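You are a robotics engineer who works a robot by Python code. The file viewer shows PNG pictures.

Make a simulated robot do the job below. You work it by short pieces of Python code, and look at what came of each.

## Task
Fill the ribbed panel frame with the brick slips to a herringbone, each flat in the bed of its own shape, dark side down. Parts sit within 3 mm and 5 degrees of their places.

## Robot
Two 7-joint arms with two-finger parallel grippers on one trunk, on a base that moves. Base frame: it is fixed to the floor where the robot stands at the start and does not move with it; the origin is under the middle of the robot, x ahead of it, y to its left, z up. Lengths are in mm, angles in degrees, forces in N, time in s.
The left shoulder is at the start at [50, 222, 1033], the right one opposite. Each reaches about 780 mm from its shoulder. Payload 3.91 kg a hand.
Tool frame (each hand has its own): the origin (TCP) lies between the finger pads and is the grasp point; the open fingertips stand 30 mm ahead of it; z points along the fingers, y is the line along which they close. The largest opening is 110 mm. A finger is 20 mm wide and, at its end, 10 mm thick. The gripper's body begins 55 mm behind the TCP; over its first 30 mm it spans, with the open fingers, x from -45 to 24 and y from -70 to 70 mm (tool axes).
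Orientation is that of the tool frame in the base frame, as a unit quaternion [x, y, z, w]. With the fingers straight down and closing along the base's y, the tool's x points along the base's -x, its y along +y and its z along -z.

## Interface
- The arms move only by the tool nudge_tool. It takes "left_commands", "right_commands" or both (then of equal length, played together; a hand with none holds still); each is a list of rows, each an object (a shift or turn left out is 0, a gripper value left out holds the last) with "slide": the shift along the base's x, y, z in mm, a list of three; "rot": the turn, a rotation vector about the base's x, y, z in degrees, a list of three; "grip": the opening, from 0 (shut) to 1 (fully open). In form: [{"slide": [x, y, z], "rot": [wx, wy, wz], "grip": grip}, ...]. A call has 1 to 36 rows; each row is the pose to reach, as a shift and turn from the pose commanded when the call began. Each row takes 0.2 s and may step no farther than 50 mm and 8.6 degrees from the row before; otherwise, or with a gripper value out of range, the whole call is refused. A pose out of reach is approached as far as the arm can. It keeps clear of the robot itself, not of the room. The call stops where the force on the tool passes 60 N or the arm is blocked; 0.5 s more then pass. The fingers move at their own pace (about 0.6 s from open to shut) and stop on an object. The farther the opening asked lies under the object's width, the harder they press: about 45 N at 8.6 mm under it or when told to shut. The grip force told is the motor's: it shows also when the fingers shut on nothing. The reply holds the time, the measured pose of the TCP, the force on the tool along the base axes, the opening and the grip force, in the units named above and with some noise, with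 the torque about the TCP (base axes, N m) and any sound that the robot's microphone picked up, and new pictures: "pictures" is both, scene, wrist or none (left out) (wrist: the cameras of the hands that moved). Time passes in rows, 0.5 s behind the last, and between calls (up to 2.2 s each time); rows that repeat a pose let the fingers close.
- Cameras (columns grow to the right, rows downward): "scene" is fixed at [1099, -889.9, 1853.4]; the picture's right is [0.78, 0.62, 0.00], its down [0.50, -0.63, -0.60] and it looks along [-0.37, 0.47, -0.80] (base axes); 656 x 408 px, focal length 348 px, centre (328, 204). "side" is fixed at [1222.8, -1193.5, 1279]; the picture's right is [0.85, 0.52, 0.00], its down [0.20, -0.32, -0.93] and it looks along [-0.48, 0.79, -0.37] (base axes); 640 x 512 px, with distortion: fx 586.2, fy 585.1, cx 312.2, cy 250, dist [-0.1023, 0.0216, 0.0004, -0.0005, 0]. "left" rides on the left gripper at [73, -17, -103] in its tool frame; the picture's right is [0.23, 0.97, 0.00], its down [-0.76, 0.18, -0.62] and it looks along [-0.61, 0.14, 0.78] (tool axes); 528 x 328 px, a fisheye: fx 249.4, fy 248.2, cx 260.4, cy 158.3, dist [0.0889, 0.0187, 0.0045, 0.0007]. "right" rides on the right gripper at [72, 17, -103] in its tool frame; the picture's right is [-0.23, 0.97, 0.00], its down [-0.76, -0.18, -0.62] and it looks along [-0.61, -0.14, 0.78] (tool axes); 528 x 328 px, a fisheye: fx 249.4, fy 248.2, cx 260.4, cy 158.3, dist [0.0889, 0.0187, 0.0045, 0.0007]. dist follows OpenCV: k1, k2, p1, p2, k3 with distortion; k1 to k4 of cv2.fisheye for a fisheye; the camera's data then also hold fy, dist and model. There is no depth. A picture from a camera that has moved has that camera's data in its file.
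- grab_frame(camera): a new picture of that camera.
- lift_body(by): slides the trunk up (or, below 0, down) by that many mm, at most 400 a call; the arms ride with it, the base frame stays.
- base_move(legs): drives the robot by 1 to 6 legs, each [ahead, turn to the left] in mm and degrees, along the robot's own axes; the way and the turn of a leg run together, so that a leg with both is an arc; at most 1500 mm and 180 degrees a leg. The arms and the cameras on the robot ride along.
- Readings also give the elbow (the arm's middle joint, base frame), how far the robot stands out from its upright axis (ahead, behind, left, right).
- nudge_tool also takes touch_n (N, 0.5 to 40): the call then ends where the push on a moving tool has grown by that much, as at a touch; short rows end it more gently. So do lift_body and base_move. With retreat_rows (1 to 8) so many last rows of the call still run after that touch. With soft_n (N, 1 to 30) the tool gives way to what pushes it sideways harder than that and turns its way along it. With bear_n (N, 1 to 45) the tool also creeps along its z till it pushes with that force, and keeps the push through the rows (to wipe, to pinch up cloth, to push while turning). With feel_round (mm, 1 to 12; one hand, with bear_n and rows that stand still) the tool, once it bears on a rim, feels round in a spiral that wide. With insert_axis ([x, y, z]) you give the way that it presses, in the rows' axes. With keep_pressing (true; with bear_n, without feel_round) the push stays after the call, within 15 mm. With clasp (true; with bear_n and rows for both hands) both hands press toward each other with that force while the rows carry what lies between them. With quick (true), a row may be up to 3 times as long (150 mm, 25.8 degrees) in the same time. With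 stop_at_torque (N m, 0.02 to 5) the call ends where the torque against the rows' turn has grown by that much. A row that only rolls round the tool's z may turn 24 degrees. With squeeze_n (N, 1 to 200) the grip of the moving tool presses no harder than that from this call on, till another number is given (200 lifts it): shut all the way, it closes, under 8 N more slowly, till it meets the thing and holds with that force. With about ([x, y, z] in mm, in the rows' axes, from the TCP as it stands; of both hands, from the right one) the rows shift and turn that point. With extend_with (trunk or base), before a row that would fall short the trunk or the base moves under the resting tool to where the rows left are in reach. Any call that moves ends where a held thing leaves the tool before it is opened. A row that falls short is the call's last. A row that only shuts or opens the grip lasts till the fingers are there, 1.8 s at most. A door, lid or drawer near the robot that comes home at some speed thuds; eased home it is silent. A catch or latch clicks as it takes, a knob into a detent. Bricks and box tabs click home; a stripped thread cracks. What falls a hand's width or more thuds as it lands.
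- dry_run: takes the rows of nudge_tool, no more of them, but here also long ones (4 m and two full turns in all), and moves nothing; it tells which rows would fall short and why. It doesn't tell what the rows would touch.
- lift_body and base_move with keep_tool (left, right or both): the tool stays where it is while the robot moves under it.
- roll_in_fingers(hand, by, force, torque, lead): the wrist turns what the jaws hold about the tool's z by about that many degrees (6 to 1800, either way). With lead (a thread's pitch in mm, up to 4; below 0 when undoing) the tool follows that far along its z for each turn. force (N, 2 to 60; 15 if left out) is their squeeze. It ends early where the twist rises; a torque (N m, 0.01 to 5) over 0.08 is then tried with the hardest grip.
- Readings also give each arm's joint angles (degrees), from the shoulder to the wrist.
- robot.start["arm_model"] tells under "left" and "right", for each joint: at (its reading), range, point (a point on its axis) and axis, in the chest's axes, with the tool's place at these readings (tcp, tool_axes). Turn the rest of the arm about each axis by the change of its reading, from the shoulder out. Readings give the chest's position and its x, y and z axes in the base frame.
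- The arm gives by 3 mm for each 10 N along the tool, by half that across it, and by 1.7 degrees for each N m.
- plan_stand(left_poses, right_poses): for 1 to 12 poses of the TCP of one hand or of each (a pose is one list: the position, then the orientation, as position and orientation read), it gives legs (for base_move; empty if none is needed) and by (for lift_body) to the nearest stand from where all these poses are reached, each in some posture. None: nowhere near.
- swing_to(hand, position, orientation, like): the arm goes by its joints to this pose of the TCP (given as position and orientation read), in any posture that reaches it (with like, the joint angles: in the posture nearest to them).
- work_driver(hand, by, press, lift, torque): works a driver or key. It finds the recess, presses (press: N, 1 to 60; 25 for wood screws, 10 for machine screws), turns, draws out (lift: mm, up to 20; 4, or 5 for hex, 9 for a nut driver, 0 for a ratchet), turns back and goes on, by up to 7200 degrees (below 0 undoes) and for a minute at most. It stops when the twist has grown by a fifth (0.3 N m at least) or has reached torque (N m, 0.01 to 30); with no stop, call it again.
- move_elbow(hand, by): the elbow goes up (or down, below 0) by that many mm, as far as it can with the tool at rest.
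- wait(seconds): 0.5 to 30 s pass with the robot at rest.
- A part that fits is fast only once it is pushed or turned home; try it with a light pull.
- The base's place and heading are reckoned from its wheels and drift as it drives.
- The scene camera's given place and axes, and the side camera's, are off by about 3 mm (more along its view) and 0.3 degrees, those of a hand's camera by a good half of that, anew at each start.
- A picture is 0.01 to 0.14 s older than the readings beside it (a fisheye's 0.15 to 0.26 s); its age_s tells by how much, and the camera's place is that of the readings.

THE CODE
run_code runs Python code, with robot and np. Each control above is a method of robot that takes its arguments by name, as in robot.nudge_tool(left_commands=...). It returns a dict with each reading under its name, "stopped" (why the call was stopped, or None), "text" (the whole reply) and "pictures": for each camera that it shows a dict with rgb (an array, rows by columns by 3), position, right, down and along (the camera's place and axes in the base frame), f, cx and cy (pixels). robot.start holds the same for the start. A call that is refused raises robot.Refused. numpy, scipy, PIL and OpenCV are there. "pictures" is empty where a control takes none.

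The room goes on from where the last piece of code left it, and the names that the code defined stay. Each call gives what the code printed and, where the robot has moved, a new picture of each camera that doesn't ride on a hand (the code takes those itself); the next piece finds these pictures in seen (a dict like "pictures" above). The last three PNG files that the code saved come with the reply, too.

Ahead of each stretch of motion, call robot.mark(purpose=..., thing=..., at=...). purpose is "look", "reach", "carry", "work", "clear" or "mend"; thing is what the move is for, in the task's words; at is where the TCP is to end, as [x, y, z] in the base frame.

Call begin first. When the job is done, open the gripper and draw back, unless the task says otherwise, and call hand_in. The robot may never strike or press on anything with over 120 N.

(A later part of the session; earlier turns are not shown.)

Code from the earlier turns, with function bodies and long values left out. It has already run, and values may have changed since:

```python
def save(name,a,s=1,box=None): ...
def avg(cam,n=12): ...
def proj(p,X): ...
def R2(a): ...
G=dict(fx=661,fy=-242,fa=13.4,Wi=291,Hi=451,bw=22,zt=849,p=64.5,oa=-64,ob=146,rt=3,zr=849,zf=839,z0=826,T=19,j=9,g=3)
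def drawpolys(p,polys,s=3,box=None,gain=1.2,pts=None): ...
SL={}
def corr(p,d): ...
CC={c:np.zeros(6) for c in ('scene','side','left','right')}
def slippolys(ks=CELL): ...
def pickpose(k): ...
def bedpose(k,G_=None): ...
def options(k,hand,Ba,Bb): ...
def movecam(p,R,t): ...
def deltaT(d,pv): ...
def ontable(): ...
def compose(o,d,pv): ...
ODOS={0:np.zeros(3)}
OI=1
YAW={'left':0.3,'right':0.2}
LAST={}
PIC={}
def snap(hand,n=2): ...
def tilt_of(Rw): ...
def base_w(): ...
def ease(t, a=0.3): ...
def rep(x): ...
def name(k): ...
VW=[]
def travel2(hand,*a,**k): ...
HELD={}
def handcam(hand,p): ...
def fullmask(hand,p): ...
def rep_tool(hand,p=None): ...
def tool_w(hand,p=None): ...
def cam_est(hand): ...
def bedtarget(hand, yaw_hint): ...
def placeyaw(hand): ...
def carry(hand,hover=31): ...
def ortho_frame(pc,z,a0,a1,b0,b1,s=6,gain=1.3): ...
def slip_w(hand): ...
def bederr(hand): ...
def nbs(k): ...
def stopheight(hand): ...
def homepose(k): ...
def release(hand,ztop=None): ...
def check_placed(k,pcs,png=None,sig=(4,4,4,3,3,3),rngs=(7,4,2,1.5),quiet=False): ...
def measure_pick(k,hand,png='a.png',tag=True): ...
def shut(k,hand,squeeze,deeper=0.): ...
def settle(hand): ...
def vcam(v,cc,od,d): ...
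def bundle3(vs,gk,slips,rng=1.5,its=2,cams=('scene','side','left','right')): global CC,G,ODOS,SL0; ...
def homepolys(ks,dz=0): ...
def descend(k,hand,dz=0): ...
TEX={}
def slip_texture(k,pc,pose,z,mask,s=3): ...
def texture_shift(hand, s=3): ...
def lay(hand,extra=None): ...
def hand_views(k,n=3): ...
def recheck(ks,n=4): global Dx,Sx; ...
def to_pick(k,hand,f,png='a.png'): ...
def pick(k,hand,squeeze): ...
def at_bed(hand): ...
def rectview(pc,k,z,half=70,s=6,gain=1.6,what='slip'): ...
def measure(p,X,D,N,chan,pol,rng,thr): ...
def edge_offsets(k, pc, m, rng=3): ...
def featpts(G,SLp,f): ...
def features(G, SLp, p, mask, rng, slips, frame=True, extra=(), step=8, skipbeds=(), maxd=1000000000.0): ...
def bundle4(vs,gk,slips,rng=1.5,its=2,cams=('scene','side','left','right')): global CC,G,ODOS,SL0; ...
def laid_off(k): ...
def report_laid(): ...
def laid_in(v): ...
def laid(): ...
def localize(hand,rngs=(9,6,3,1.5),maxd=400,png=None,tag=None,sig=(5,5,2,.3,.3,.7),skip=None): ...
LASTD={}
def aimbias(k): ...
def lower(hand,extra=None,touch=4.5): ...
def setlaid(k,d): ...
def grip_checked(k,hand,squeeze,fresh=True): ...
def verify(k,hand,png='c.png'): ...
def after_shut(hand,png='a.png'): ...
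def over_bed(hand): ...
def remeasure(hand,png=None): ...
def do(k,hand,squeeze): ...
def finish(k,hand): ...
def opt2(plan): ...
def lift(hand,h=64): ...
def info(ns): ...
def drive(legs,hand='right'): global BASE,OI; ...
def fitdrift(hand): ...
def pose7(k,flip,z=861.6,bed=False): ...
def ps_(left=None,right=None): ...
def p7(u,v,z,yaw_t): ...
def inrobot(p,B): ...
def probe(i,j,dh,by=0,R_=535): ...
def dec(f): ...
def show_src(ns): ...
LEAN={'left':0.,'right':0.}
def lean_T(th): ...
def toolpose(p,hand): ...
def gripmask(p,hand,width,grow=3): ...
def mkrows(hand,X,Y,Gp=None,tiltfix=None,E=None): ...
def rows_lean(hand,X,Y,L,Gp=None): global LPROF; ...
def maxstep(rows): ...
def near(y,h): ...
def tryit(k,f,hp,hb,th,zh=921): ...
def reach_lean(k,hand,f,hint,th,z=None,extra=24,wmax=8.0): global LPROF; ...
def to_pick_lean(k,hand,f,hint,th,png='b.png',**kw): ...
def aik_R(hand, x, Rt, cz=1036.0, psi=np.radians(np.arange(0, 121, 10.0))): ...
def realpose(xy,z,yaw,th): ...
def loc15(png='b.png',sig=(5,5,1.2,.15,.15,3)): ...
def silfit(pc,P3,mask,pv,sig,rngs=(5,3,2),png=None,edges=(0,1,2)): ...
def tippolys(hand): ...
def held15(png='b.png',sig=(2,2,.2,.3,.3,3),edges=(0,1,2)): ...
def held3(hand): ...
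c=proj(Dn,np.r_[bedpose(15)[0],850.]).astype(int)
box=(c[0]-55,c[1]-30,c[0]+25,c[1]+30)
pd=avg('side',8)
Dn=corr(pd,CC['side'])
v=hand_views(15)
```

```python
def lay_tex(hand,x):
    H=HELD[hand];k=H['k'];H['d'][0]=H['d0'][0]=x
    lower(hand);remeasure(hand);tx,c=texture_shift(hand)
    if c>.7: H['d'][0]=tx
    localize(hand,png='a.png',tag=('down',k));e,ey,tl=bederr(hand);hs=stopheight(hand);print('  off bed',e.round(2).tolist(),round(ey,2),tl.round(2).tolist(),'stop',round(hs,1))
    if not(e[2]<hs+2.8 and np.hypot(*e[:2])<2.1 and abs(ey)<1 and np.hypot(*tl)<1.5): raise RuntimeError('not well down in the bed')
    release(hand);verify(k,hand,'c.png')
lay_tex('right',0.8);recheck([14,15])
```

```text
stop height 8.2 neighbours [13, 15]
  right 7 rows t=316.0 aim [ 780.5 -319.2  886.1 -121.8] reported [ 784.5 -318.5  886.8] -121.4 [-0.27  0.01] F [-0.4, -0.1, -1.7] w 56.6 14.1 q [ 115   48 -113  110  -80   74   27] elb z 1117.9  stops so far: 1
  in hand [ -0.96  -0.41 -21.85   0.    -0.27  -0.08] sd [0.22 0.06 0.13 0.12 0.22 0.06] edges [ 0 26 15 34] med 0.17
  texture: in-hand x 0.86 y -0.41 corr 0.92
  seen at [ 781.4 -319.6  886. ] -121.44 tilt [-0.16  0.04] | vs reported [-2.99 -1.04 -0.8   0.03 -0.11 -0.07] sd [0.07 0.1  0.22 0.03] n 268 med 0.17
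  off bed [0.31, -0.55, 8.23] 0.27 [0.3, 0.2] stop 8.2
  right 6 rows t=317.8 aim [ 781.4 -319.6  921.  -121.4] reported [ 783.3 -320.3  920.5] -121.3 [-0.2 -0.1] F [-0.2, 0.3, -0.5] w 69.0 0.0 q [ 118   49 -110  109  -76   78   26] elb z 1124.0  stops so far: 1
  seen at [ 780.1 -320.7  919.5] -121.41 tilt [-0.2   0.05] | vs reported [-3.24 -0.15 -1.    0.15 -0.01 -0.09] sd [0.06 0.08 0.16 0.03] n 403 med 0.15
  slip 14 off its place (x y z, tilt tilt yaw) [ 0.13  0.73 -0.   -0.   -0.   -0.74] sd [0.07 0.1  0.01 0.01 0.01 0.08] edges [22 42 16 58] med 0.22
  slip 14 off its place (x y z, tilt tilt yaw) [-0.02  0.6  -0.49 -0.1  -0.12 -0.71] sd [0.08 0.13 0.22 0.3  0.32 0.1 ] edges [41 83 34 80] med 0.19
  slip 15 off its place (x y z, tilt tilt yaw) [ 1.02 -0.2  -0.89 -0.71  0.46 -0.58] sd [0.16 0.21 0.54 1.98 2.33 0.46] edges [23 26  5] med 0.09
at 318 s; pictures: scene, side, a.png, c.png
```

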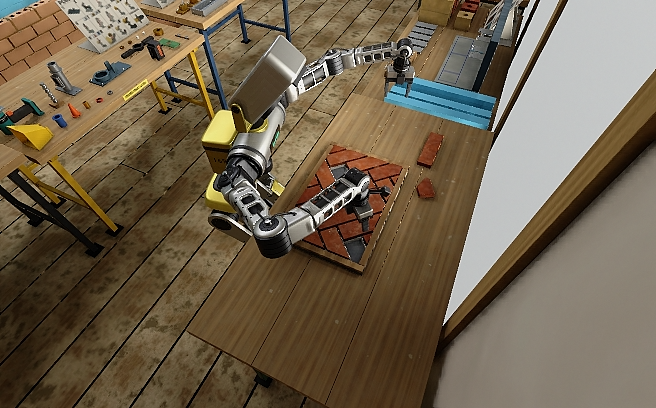

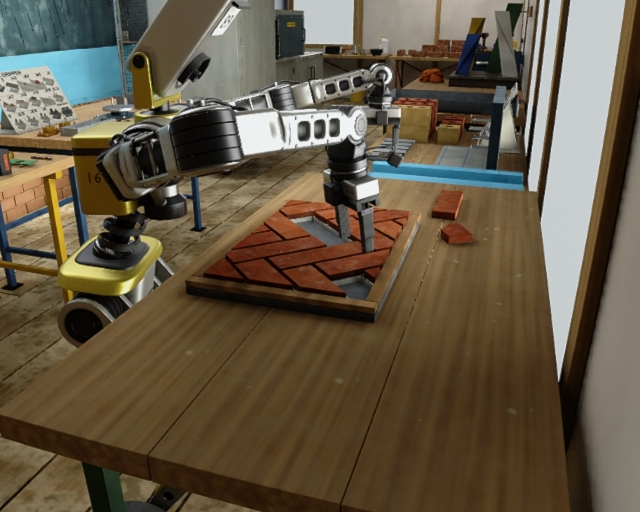

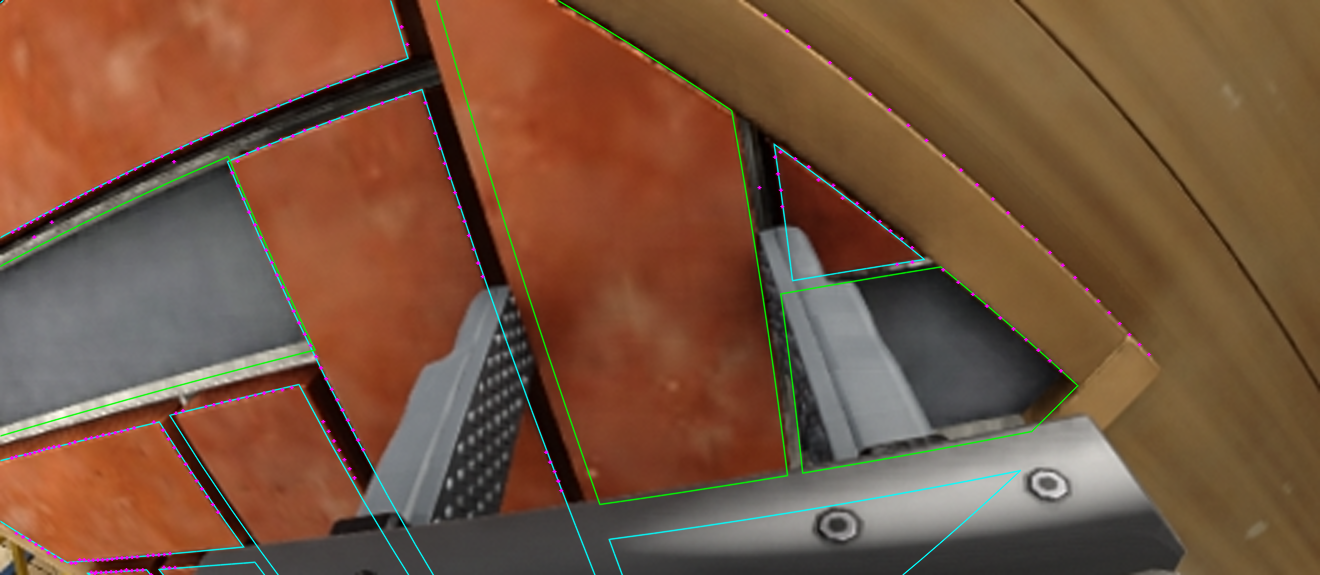

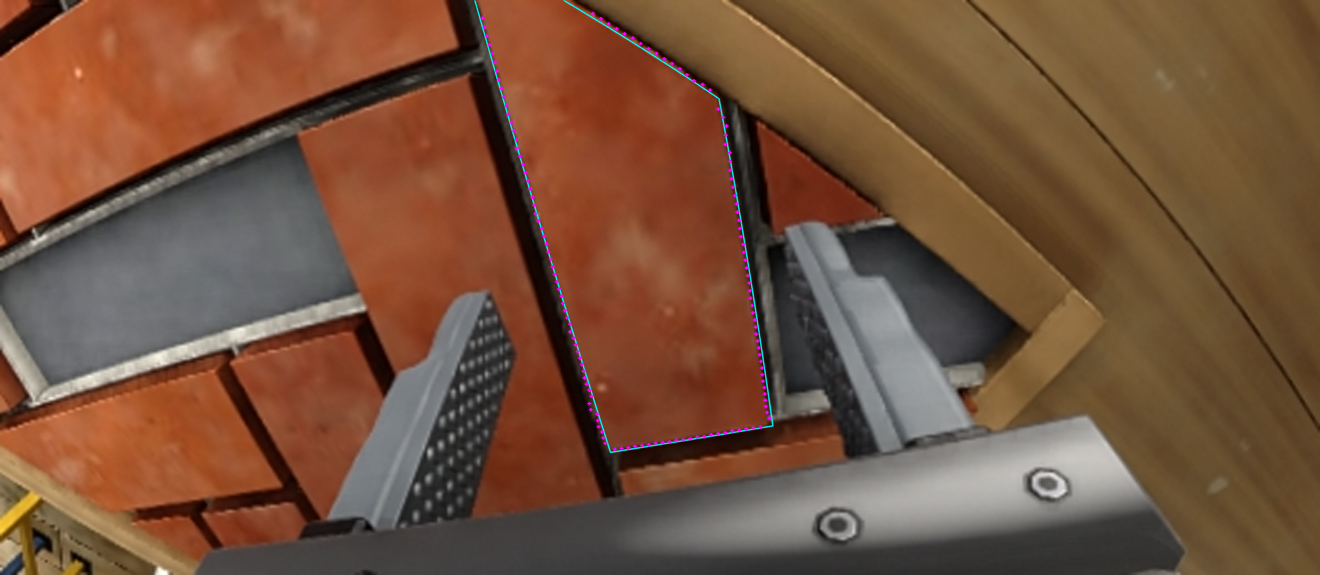

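```python
DEPTH=7.8
Bn=base_w()+[0,0,-23.8];print(Bn[2]-G['fa'])
for k in (8,16):
    for o in options(k,'left',Bn,Bn): print(k,{a:(np.round(b).tolist()) for a,b in o.items()},round(np.hypot(*(o['xa']-[50,222]))),round(np.hypot(*(o['xb']-[50,222]))))
robot.mark(purpose='reach',thing=name(8),at=rep(np.r_[pickpose(8)[0],G['z0']+G['T']+30-DEPTH]))
r=drive([[0,-23.8]])
snap('right',4);snap('left',4)
for h in ('right','left'):
    out,pv,pc=fitdrift(h);print(h,out[0].round(2).tolist(),out[1].round(2).tolist(),out[3],pv)
    save('a.png' if h=='right' else 'b.png',drawpolys(movecam(pc,*deltaT(out[0],pv)),homepolys(laid())+slippolys(ontable()),2))
```

```text
-9.024600302417264
8 {'f': 0, 'f2': 0, 'ya': 278.0, 'yb': -36.0, 'ja': 90.0, 'jb': -140.0, 'pen': 35.0, 'xa': [516.0, 512.0], 'xb': [334.0, 144.0]} 549 294
8 {'f': 0, 'f2': 180, 'ya': 278.0, 'yb': 144.0, 'ja': 90.0, 'jb': 40.0, 'pen': 0.0, 'xa': [516.0, 512.0], 'xb': [334.0, 144.0]} 549 294
8 {'f': 180, 'f2': 0, 'ya': 98.0, 'yb': 144.0, 'ja': -90.0, 'jb': 40.0, 'pen': 0.0, 'xa': [516.0, 512.0], 'xb': [334.0, 144.0]} 549 294
8 {'f': 180, 'f2': 180, 'ya': 98.0, 'yb': -36.0, 'ja': -90.0, 'jb': -140.0, 'pen': 35.0, 'xa': [516.0, 512.0], 'xb': [334.0, 144.0]} 549 294
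16 {'f': 0, 'f2': 0, 'ya': 129.0, 'yb': -36.0, 'ja': -35.0, 'jb': -159.0, 'pen': 193.0, 'xa': [587.0, 300.0], 'xb': [507.0, -71.0]} 543 543
16 {'f': 180, 'f2': 0, 'ya': 309.0, 'yb': 144.0, 'ja': 145.0, 'jb': 21.0, 'pen': 66.0, 'xa': [587.0, 300.0], 'xb': [507.0, -71.0]} 543 543
time: 319.7
left_position: [776.4, 164.6, 936.9]
left_orientation: [0.632, 0.775, 0.001, 0.002]
left_contact_force: [-1.4, -0.6, 0.0]
left_moment: [-0.02, 0.03, 0.02]
left_gripper_width: 80.6
left_finger_force: 0.1
left_joint angles: [95.5, 55.7, -78.5, 53.4, -97.1, 104.5, 94.3]
left_elbow: [502.7, 110.2, 1056.2]
right_position: [754.7, -520.9, 921.5]
right_orientation: [0.952, 0.299, 0.066, -0.023]
right_contact_force: [0.1, 0.4, -0.3]
right_moment: [0.0, 0.0, 0.02]
right_gripper_width: 69.0
right_finger_force: 0.1
right_joint angles: [117.8, 48.8, -110.2, 109.0, -75.8, 78.3, 26.2]
right_elbow: [574.5, -777.3, 1127.1]
trunk travel left (down, up): [-277.0, 206.0]
robot x, y, heading: [303.7, -362.4, 3.9]
stands out: [570.0, 293.0, 589.0, 503.0]
chest position: [304.6, -364.2, 1035.7]
chest axes: [[0.9971, 0.076, 0.0], [-0.076, 0.9971, 0.0001], [0.0, -0.0001, 1.0]]
stops so far: 1
right [-2.82, 0.49, -0.0, -0.0, -0.0, 0.35] [0.18, 0.09, 0.01, 0.0, 0.0, 0.05] 0.32995120161862246 [ 759.3 -517.4  845. ]
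left [-3.87, 5.42, -0.0, 0.0, -0.0, 0.32] [0.1, 0.23, 0.01, 0.0, 0.0, 0.06] 0.30464568379820467 [781.2 164.6 845. ]
at 320 s; pictures: scene, side, a.png, b.png
```

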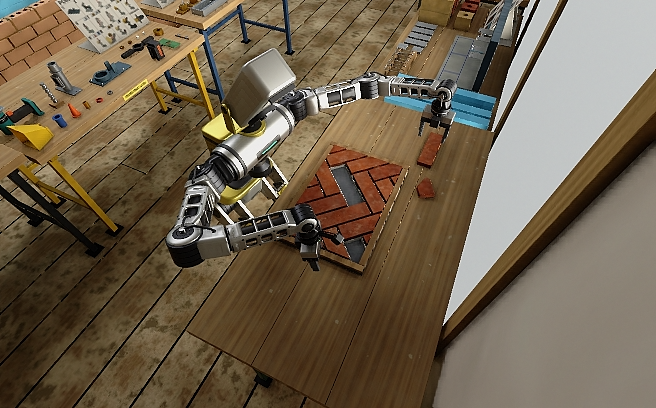

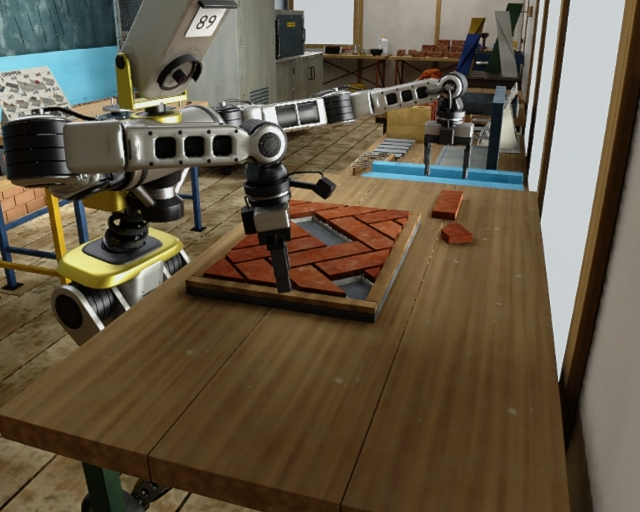

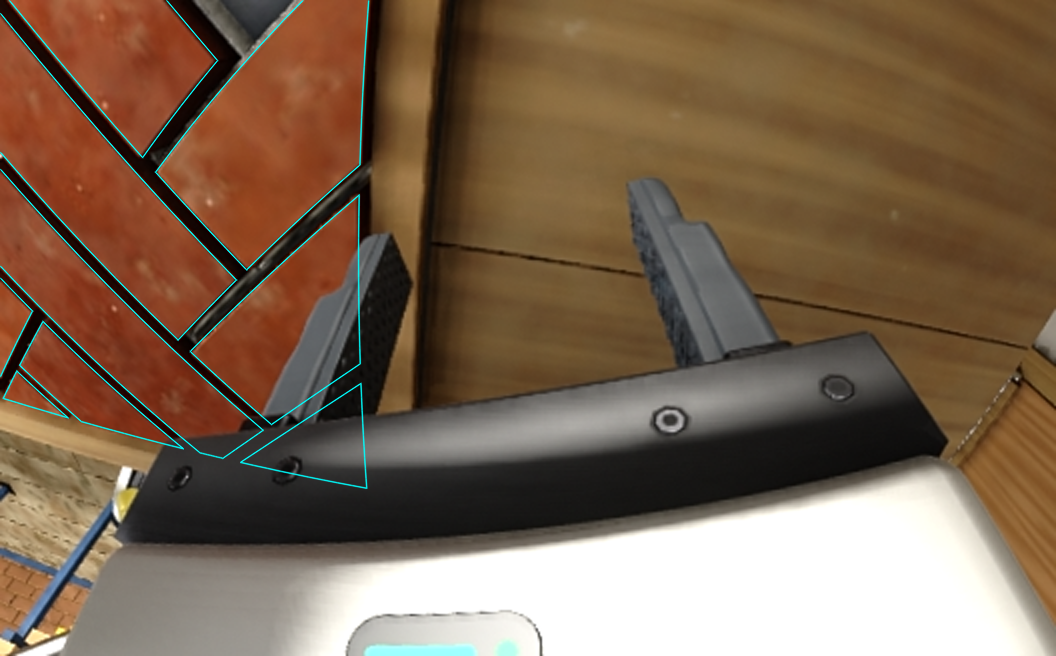

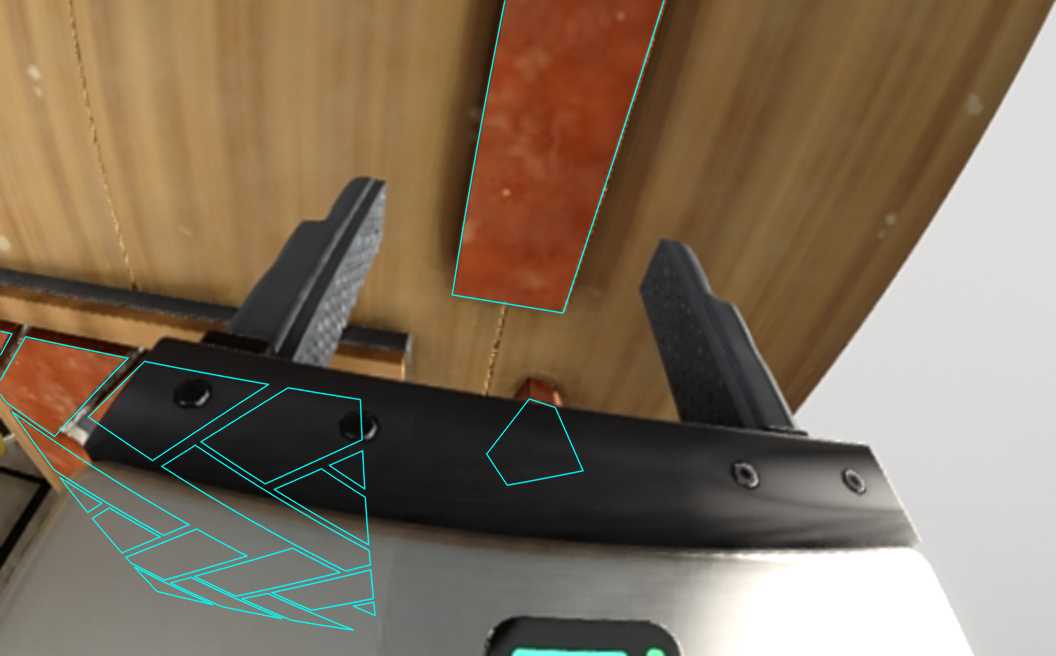

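```python
ODOS[OI]=compose(ODOS[OI],out[0],pv);print(ODOS[OI]);LASTD['left']=np.zeros(6);LASTD['right']=np.zeros(6)
measure_pick(8,'left','b.png')
B=base_w();xr=B[:2]+R2(B[2])@[330,-490];Xr,Yr,_=travel2('right',xr,975,tool_w('right')[2],vmax=45);n=len(Xr)
Lr=LEAN['right']*(1-ease(np.arange(1,n+1)/n,.4));rr=rows_lean('right',Xr,Yr,Lr)
x0,Rw,y0=tool_w('left');xy,a=pickpose(8);y=y0+(a-y0+90)%180-90;z=G['z0']+G['T']+30-DEPTH
i=np.arange(1,n+1);h=ease(np.clip(i/(n*.6),0,1),.4);u=ease(np.clip((i-1)/(n-2),0,1),.45)
Xl=np.c_[x0[:2]+h[:,None]*(xy-x0[:2]),x0[2]+u*(z-x0[2])];Yl=y0+h*(y-y0);rl=mkrows('left',Xl,Yl)
print(n,Xl.round(1),maxstep(rr),maxstep(rl),tilt_of(Rw))
TEX[8]=slip_texture(8,cam_est('left'),SL[8],G['z0']+G['T'],fullmask('left',PIC['left']))
t=robot.dry_run(left_commands=rl,right_commands=rr)['text'];print(t);assert 'every row' in t and 'short' not in t
robot.mark(purpose='reach',thing=name(8),at=rep(Xl[-1]))
r=robot.nudge_tool(left_commands=rl,right_commands=rr);print(r['text'])
LAST['left']=LAST['right']=r;YAW['left']=Yl[-1];YAW['right']=Yr[-1];LEAN['right']=0.;snap('left');snap('right')
measure_pick(8,'left','a.png',False)
```

```text
[1.4 7.1 0. ]
  seen at [777.2 170.3 938.9] 281.31 tilt [ 0.21 -0.06] | vs reported [-0.19  0.47  1.14  0.06  0.03 -0.19] sd [0.16 0.44 0.48 0.1 ] n 140 med 0.18
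  slip 8 vs model [-0.02  0.07  0.03] sd [0.08 0.19 0.09] edges [51 22 60] med 0.29 | in hand frame [-20.75   9.61   1.35] depth -69.5
13 [[777.3 171.  938.9]
 [777.9 173.4 938.1]
 [778.9 177.5 934.4]
 [779.9 181.9 927.4]
 [781.  186.3 917.6]
 [781.9 190.1 906.1]
 [782.4 192.2 894.4]
 [782.5 192.6 883. ]
 [782.5 192.6 873.1]
 [782.5 192.6 866.1]
 [782.5 192.6 862.4]
 [782.5 192.6 861.6]
 [782.5 192.6 861.6]] (np.float64(0.954342181797458), np.float64(43.60024999928326)) (np.float64(0.269), np.float64(12.105424403960395)) [ 0.2 -0.1]
every row is in reach
time: 322.5
left_position: [782.1, 185.6, 860.2]
left_orientation: [0.623, 0.782, -0.001, 0.001]
left_contact_force: [0.8, 0.1, 0.4]
left_moment: [0.04, 0.04, -0.01]
left_gripper_width: 80.6
left_finger_force: 0.0
left_joint angles: [86.7, 55.0, -79.0, 47.7, -96.7, 94.8, 90.9]
left_elbow: [504.3, 108.5, 1030.3]
right_position: [664.6, -830.9, 974.4]
right_orientation: [0.953, 0.302, 0.001, -0.003]
right_contact_force: [-0.1, -1.2, 0.3]
right_moment: [0.02, 0.01, -0.01]
right_gripper_width: 69.0
right_finger_force: 0.0
right_joint angles: [126.5, 90.7, -101.0, 99.9, -85.2, 115.1, -20.3]
right_elbow: [408.5, -878.0, 1040.6]
left joints allow a turn about the tool's z of: [260.0, -80.0]
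right joints allow a turn about the tool's z of: [190.0, -150.0]
trunk travel left (down, up): [-277.0, 206.0]
robot x, y, heading: [303.7, -362.3, 3.8]
stands out: [578.0, 293.0, 610.0, 571.0]
chest position: [304.6, -364.1, 1035.7]
chest axes: [[0.9971, 0.0756, 0.0], [-0.0756, 0.9971, 0.0], [0.0, 0.0, 1.0]]
stops so far: 1
  seen at [783.5 191.1 860.7] 283.0 tilt [ 0.27 -0.16] | vs reported [-0.21 -1.27  0.85  0.08 -0.12  0.06] sd [0.15 0.74 0.19 0.07] n 97 med 0.13
  slip 8 vs model [0.03 0.01 0.05] sd [0.66 2.92 0.06] edges [46  0 51] med 0.15 | in hand frame [-1.69 -0.6  -0.29] depth 8.7
at 323 s; pictures: scene, side, b.png, a.png
```

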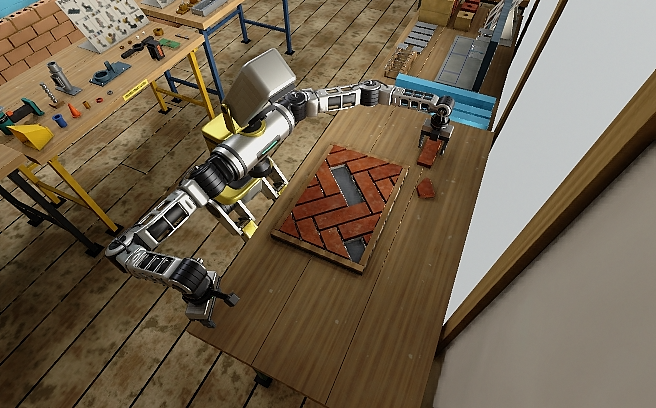

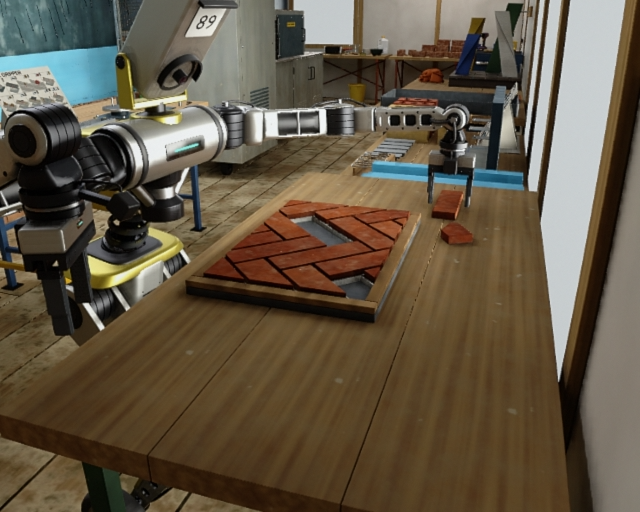

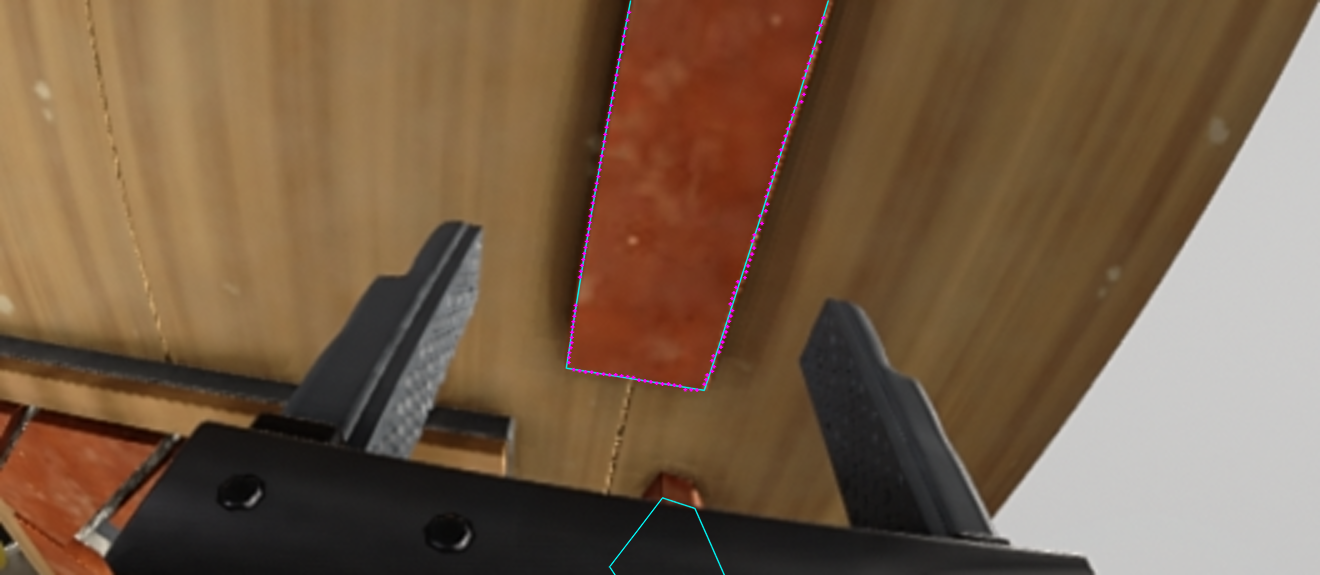

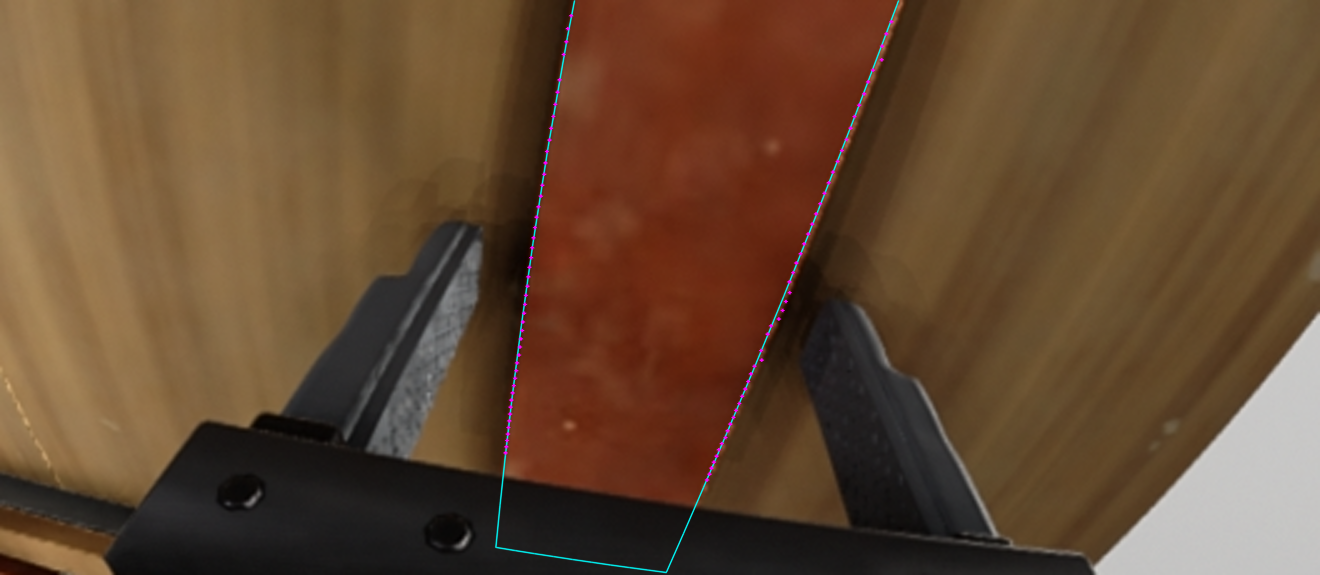

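```python
grip_checked(8,'left',18,False);HELD['left']['f2']=180;print(HELD['left'],placeyaw('left'))
tx,c=texture_shift('left');assert c>.7 and abs(tx)<4 and abs(placeyaw('left')-148)<3
HELD['left']['d'][0]=HELD['left']['d0'][0]=tx
carry('left');over_bed('left')
```

```text
shut t=324.1 w 56.5 of 56.8 17.9 F [0.2, -0.8, 0.7] [-0.06, -0.02, 0.0] predicted in hand [ -1.77   0.   -21.29   0.     0.22   0.  ] 
  seen at [785.3 192.5 860.3] 282.85 tilt [ 0.1  -0.26] | vs reported [ 1.85  0.18  0.41 -0.02  0.01 -0.08] sd [2.18 2.55 0.95 0.38] n 29 med 0.08
  seen at [783.2 191.3 860.4] 283.09 tilt [ 0.21 -0.14] | vs reported [-0.3  -1.05  0.55  0.1  -0.1   0.16] sd [0.15 0.77 0.2  0.08] n 76 med 0.11
  predicted [ -1.77  -0.3  -19.99   0.     0.22   0.  ] depth 10.0
  in hand [ -1.77  -0.35 -20.21  -0.03  -0.    -0.12] sd [0.7  0.07 0.13 0.1  0.09 0.06] edges [21  0 38] med 0.45
  texture: in-hand x -1.05 y -0.35 corr 0.92
{'k': 8, 'flip': 0, 'd': array([ -1.8,  -0.3, -20.2,  -0. ,  -0. ,  -0.1]), 'd0': array([ -1.8,  -0.3, -20.2,  -0. ,  -0. ,  -0.1]), 'f2': 180} 148.3283980880479
  texture: in-hand x -1.05 y -0.35 corr 0.92
  left 26 rows t=329.5 aim [ 627.  -187.2  907.1  148.3] reported [ 625.6 -186.1  907. ] 147.9 [-0.12  0.13] F [-0.1, -0.4, -3.9] w 56.5 17.4 q [ 89  46 -76 126 -82 102  45] elb z 1038.7  stops so far: 1
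  in hand [ -1.05  -0.33 -20.04   0.03   0.36  -0.14] sd [0.7  0.06 0.13 0.12 0.22 0.06] edges [19  0 31] med 0.2
  texture: in-hand x -1.15 y -0.33 corr 0.88
  seen at [ 624.9 -188.   906.6] 147.71 tilt [-0.27  0.19] | vs reported [-0.81 -2.13 -0.77  0.06  0.14 -0.23] sd [0.05 0.07 0.08 0.02] n 337 med 0.17
  F [0.5, 0.1, -3.7] w 56.5 off bed [-2.09 -0.78 30.7 ] -0.64 slip tilt [-0.01  0.03]
at 330 s; pictures: scene, side, b.png, a.png
```

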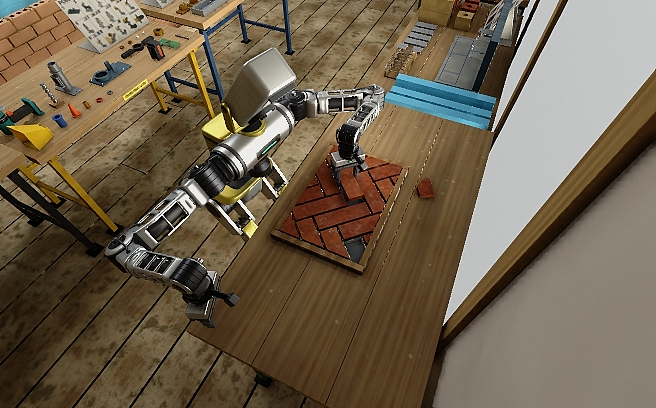

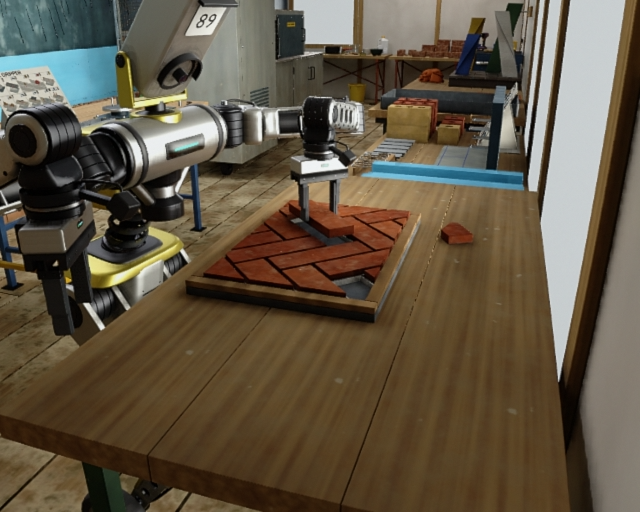

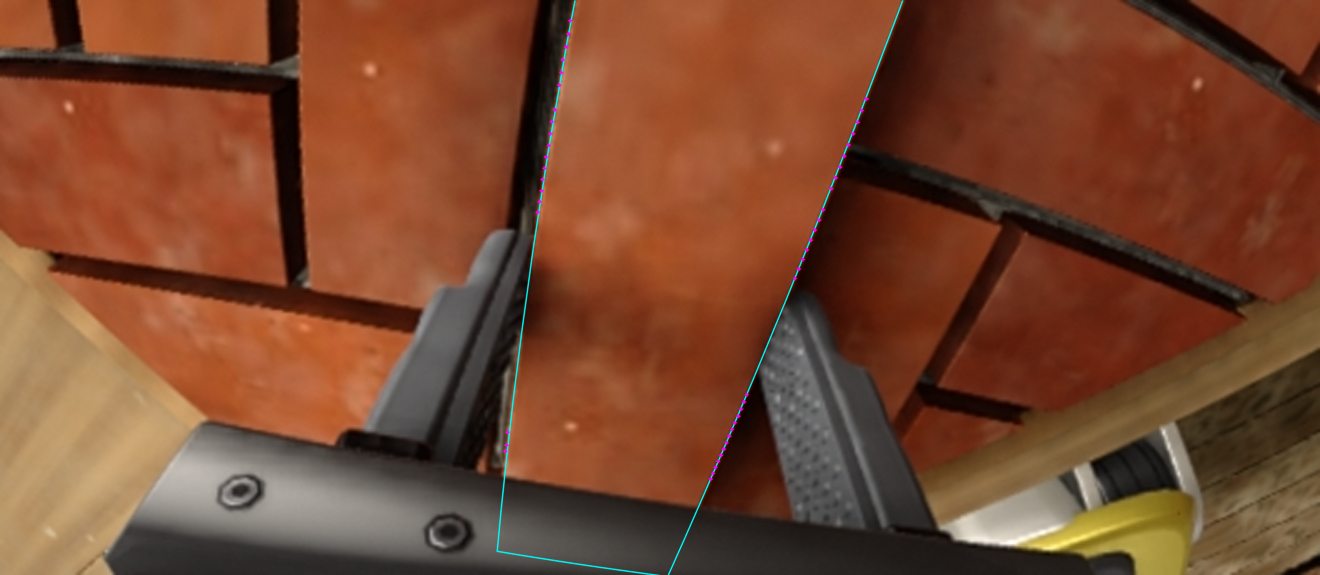

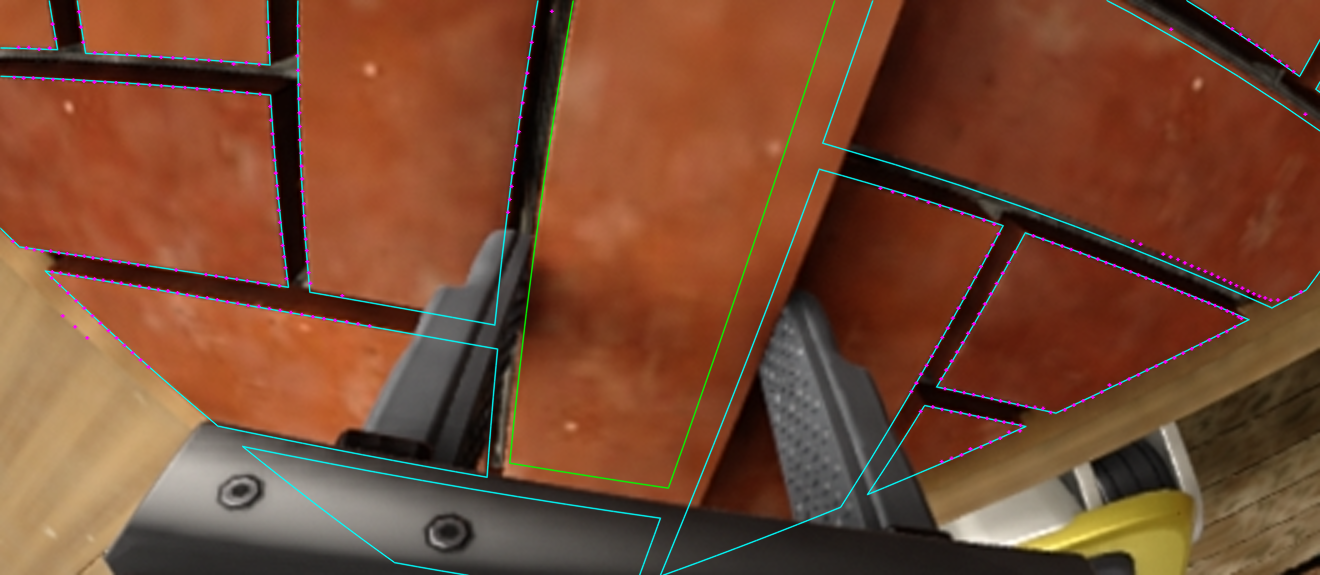

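```python
lay_tex('left',-1.12);recheck([8])
```

```text
stop height 10.0 neighbours [7, 9]
  left 7 rows t=331.8 aim [ 627.  -187.2  886.1  148.3] reported [ 628.8 -185.5  886.1] 148.5 [-0.14  0.12] F [0.2, -0.6, -3.4] w 56.5 17.5 q [ 86  46 -77 127 -86 100  45] elb z 1028.5  stops so far: 1
  in hand [ -1.12  -0.23 -20.1    0.02   0.31  -0.16] sd [0.7  0.08 0.14 0.12 0.22 0.07] edges [10  0 32] med 0.15
  texture: in-hand x -1.1 y -0.23 corr 0.88
  seen at [ 627.4 -187.1  886.3] 148.27 tilt [-0.24  0.18] | vs reported [-1.52 -1.64  0.2   0.06  0.1  -0.27] sd [0.05 0.07 0.07 0.03] n 298 med 0.15
  off bed [0.27, 0.04, 10.31] -0.11 [-0.01, 0.0] stop 9.9
  left 6 rows t=333.6 aim [ 627.4 -187.1  921.   148.3] reported [ 627.9 -185.2  921.3] 148.6 [-0.07  0.13] F [0.5, -0.1, 0.9] w 68.9 0.0 q [ 90  46 -74 125 -80 103  45] elb z 1043.0  stops so far: 1
  seen at [ 626.9 -186.3  919.3] 148.27 tilt [-0.23  0.14] | vs reported [-1.21 -1.06 -2.01  0.02  0.15 -0.3 ] sd [0.05 0.06 0.08 0.02] n 432 med 0.2
  slip 8 off its place (x y z, tilt tilt yaw) [-0.02 -0.02  0.    0.    0.    0.11] sd [2.55 1.58 0.01 0.01 0.01 0.05] edges [69  0 63] med 0.1
  slip 8 off its place (x y z, tilt tilt yaw) [-0.54  0.17  0.02  0.93 -0.41  0.09] sd [0.84 0.54 0.44 0.84 0.51 0.06] edges [131  18  87   5] med 0.17
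at 334 s; pictures: scene, side, a.png, c.png
```

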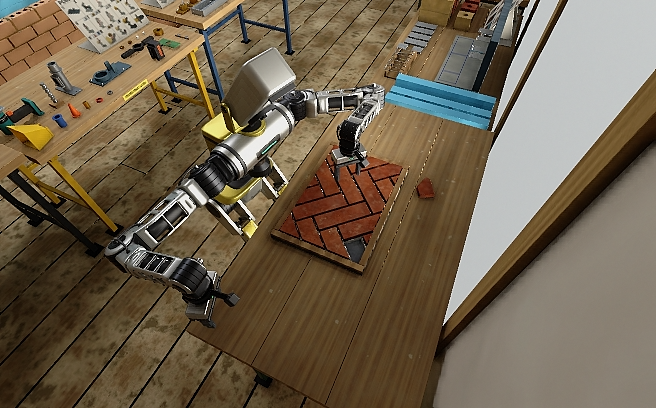

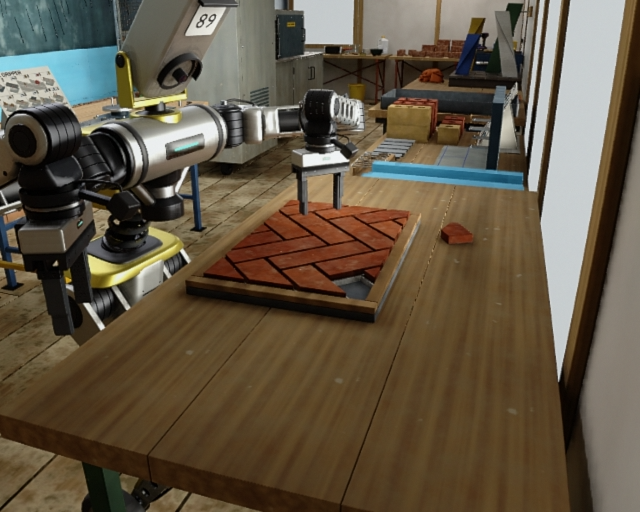

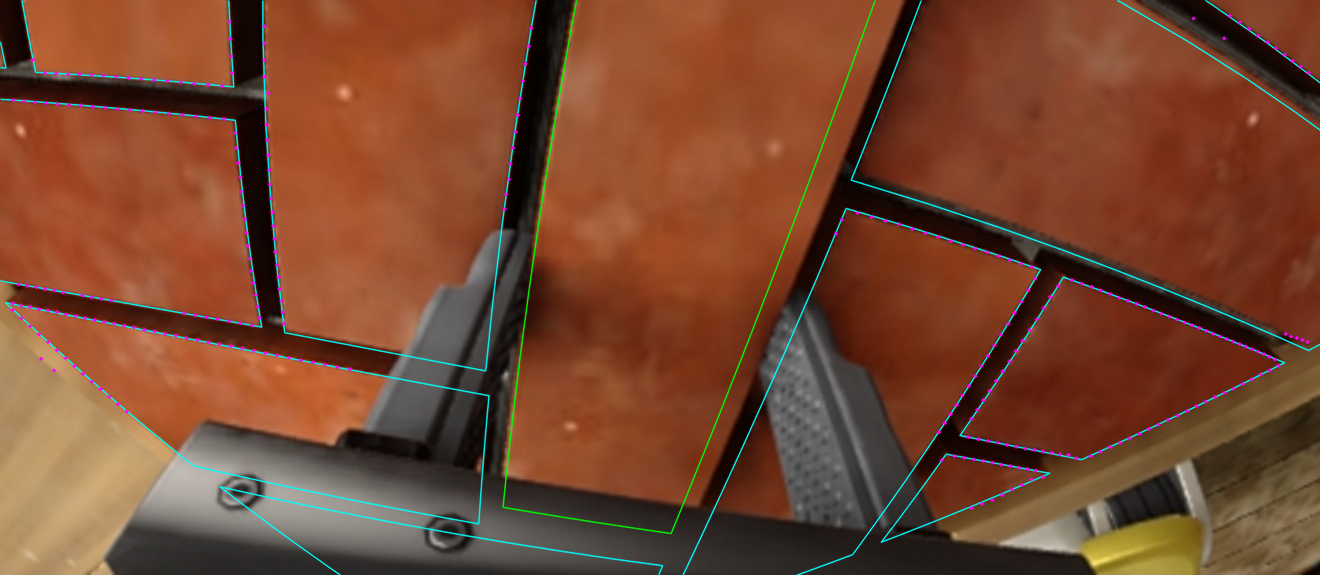

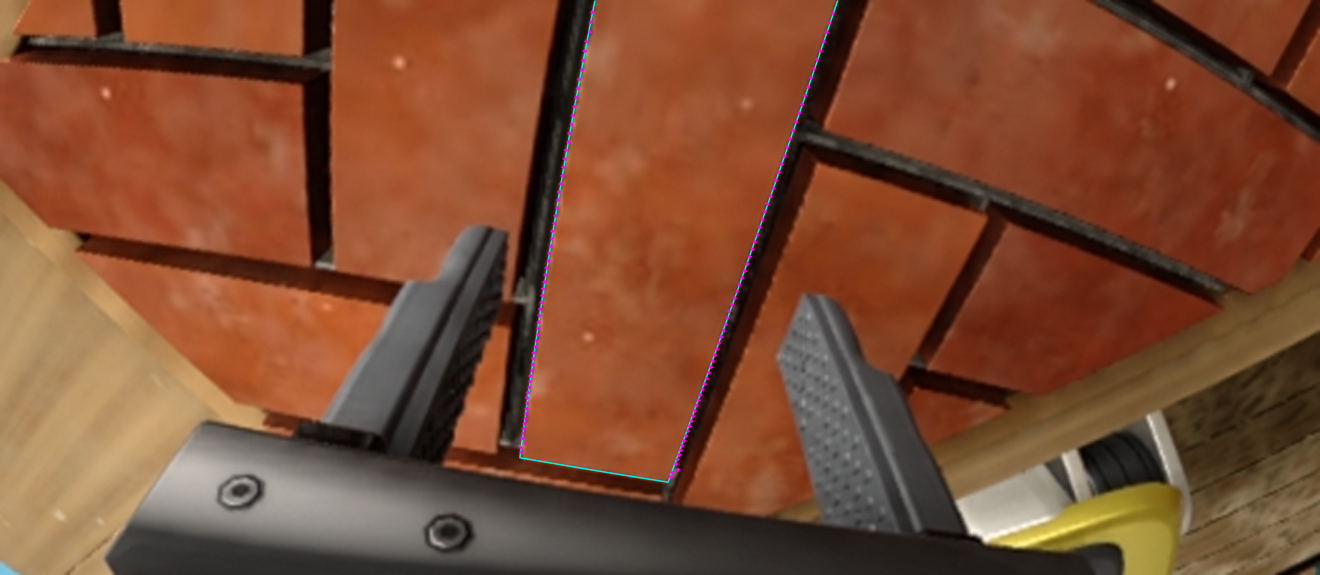

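```python
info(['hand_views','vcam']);show_src(['hand_views','vcam','recheck','check_placed'])
report_laid();print()
def views(sel): return [(vcam(v,v['d']) if False else None) for v in sel]
print([(i,v['c'],v['tag']) for i,v in enumerate(VW)])
```

```text
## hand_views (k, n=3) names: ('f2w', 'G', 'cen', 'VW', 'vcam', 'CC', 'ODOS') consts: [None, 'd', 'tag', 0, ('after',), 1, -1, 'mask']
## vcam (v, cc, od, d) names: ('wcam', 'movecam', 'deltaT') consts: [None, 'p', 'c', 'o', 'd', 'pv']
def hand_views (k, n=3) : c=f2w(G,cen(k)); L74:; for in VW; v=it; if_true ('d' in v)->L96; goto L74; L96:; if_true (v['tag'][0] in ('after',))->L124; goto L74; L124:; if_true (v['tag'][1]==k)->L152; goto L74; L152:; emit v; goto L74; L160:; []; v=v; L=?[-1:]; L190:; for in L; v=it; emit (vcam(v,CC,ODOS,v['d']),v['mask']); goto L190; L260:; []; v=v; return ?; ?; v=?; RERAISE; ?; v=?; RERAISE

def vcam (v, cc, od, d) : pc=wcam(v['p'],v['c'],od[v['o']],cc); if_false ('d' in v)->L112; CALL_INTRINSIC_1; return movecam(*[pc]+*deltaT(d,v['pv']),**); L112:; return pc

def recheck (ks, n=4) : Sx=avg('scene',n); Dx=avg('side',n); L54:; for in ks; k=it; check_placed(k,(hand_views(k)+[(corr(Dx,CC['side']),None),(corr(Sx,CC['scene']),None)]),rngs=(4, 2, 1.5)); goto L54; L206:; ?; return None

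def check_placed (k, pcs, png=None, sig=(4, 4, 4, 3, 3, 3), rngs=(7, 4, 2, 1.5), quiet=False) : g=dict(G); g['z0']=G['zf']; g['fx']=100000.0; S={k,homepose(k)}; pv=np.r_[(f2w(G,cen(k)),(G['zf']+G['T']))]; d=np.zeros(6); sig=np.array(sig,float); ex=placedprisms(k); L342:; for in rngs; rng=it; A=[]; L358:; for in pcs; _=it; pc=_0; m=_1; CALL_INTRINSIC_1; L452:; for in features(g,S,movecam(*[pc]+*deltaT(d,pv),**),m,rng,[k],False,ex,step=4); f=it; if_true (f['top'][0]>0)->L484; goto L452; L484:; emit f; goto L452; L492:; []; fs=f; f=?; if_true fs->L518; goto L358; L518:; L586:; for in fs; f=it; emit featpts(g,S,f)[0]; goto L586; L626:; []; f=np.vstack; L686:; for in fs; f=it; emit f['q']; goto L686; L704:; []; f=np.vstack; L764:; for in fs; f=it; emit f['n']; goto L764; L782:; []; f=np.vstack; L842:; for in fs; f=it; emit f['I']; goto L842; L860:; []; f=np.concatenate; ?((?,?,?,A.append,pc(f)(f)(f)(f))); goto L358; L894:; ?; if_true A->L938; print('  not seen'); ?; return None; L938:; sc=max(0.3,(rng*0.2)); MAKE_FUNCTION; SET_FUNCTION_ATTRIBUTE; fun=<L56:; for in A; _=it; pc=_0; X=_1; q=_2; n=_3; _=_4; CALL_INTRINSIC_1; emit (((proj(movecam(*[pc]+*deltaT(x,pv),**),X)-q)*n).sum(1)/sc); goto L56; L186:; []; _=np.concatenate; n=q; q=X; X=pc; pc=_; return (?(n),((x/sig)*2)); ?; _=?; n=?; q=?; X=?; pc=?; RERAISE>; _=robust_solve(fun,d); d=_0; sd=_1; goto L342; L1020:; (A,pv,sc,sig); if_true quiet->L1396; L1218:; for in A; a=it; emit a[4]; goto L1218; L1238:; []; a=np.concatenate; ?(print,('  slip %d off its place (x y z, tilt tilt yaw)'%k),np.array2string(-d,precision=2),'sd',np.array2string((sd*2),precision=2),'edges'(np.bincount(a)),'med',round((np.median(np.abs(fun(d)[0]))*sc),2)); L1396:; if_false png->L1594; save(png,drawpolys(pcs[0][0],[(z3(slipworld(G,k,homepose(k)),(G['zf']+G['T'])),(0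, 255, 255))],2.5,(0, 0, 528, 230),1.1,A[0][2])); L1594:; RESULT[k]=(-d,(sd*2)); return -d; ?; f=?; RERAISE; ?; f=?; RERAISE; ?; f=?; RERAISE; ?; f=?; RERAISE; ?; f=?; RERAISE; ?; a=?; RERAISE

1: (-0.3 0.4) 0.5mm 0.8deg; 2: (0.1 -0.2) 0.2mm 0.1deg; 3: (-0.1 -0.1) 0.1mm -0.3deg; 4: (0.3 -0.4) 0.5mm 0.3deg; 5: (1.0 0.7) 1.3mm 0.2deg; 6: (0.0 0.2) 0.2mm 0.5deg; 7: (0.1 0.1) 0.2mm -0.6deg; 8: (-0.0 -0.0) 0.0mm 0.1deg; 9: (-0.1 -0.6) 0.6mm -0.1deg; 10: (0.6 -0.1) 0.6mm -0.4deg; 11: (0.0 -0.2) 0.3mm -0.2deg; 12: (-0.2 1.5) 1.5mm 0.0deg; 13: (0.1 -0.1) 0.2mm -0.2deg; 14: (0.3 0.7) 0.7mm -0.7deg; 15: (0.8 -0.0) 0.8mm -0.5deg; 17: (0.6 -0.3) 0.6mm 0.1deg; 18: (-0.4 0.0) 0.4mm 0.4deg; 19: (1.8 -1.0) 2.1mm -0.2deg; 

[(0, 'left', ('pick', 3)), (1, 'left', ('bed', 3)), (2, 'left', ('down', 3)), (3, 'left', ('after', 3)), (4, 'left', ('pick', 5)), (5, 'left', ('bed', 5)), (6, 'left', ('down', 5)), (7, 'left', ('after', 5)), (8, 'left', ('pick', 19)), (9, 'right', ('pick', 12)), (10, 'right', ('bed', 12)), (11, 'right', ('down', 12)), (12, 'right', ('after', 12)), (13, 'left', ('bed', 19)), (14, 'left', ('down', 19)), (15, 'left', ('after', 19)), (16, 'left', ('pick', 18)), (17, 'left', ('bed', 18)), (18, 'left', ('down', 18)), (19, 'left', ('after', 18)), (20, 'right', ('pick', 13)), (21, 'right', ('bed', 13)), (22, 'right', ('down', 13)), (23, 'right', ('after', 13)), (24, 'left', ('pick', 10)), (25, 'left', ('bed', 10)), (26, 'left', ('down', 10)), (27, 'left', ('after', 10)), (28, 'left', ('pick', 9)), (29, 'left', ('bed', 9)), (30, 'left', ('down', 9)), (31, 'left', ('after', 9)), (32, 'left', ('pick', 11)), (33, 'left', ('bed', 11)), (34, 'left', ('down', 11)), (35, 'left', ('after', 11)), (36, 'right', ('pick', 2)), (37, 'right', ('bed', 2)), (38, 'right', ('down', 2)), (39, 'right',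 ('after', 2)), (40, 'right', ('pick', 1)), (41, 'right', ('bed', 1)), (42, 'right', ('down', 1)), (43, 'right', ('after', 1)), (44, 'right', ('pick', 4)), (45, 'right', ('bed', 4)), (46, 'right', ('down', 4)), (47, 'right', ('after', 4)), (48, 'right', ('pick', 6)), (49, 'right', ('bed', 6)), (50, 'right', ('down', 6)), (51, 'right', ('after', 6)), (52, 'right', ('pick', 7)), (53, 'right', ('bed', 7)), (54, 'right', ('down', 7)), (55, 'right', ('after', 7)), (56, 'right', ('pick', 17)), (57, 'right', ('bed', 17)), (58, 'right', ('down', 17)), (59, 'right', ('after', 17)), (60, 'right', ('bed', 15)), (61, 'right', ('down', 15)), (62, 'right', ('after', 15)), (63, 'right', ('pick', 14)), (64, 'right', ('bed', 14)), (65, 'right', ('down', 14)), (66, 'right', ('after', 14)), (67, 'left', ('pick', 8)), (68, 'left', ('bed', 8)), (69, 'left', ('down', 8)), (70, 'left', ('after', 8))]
at 334 s; pictures: none, as the robot has not moved
```

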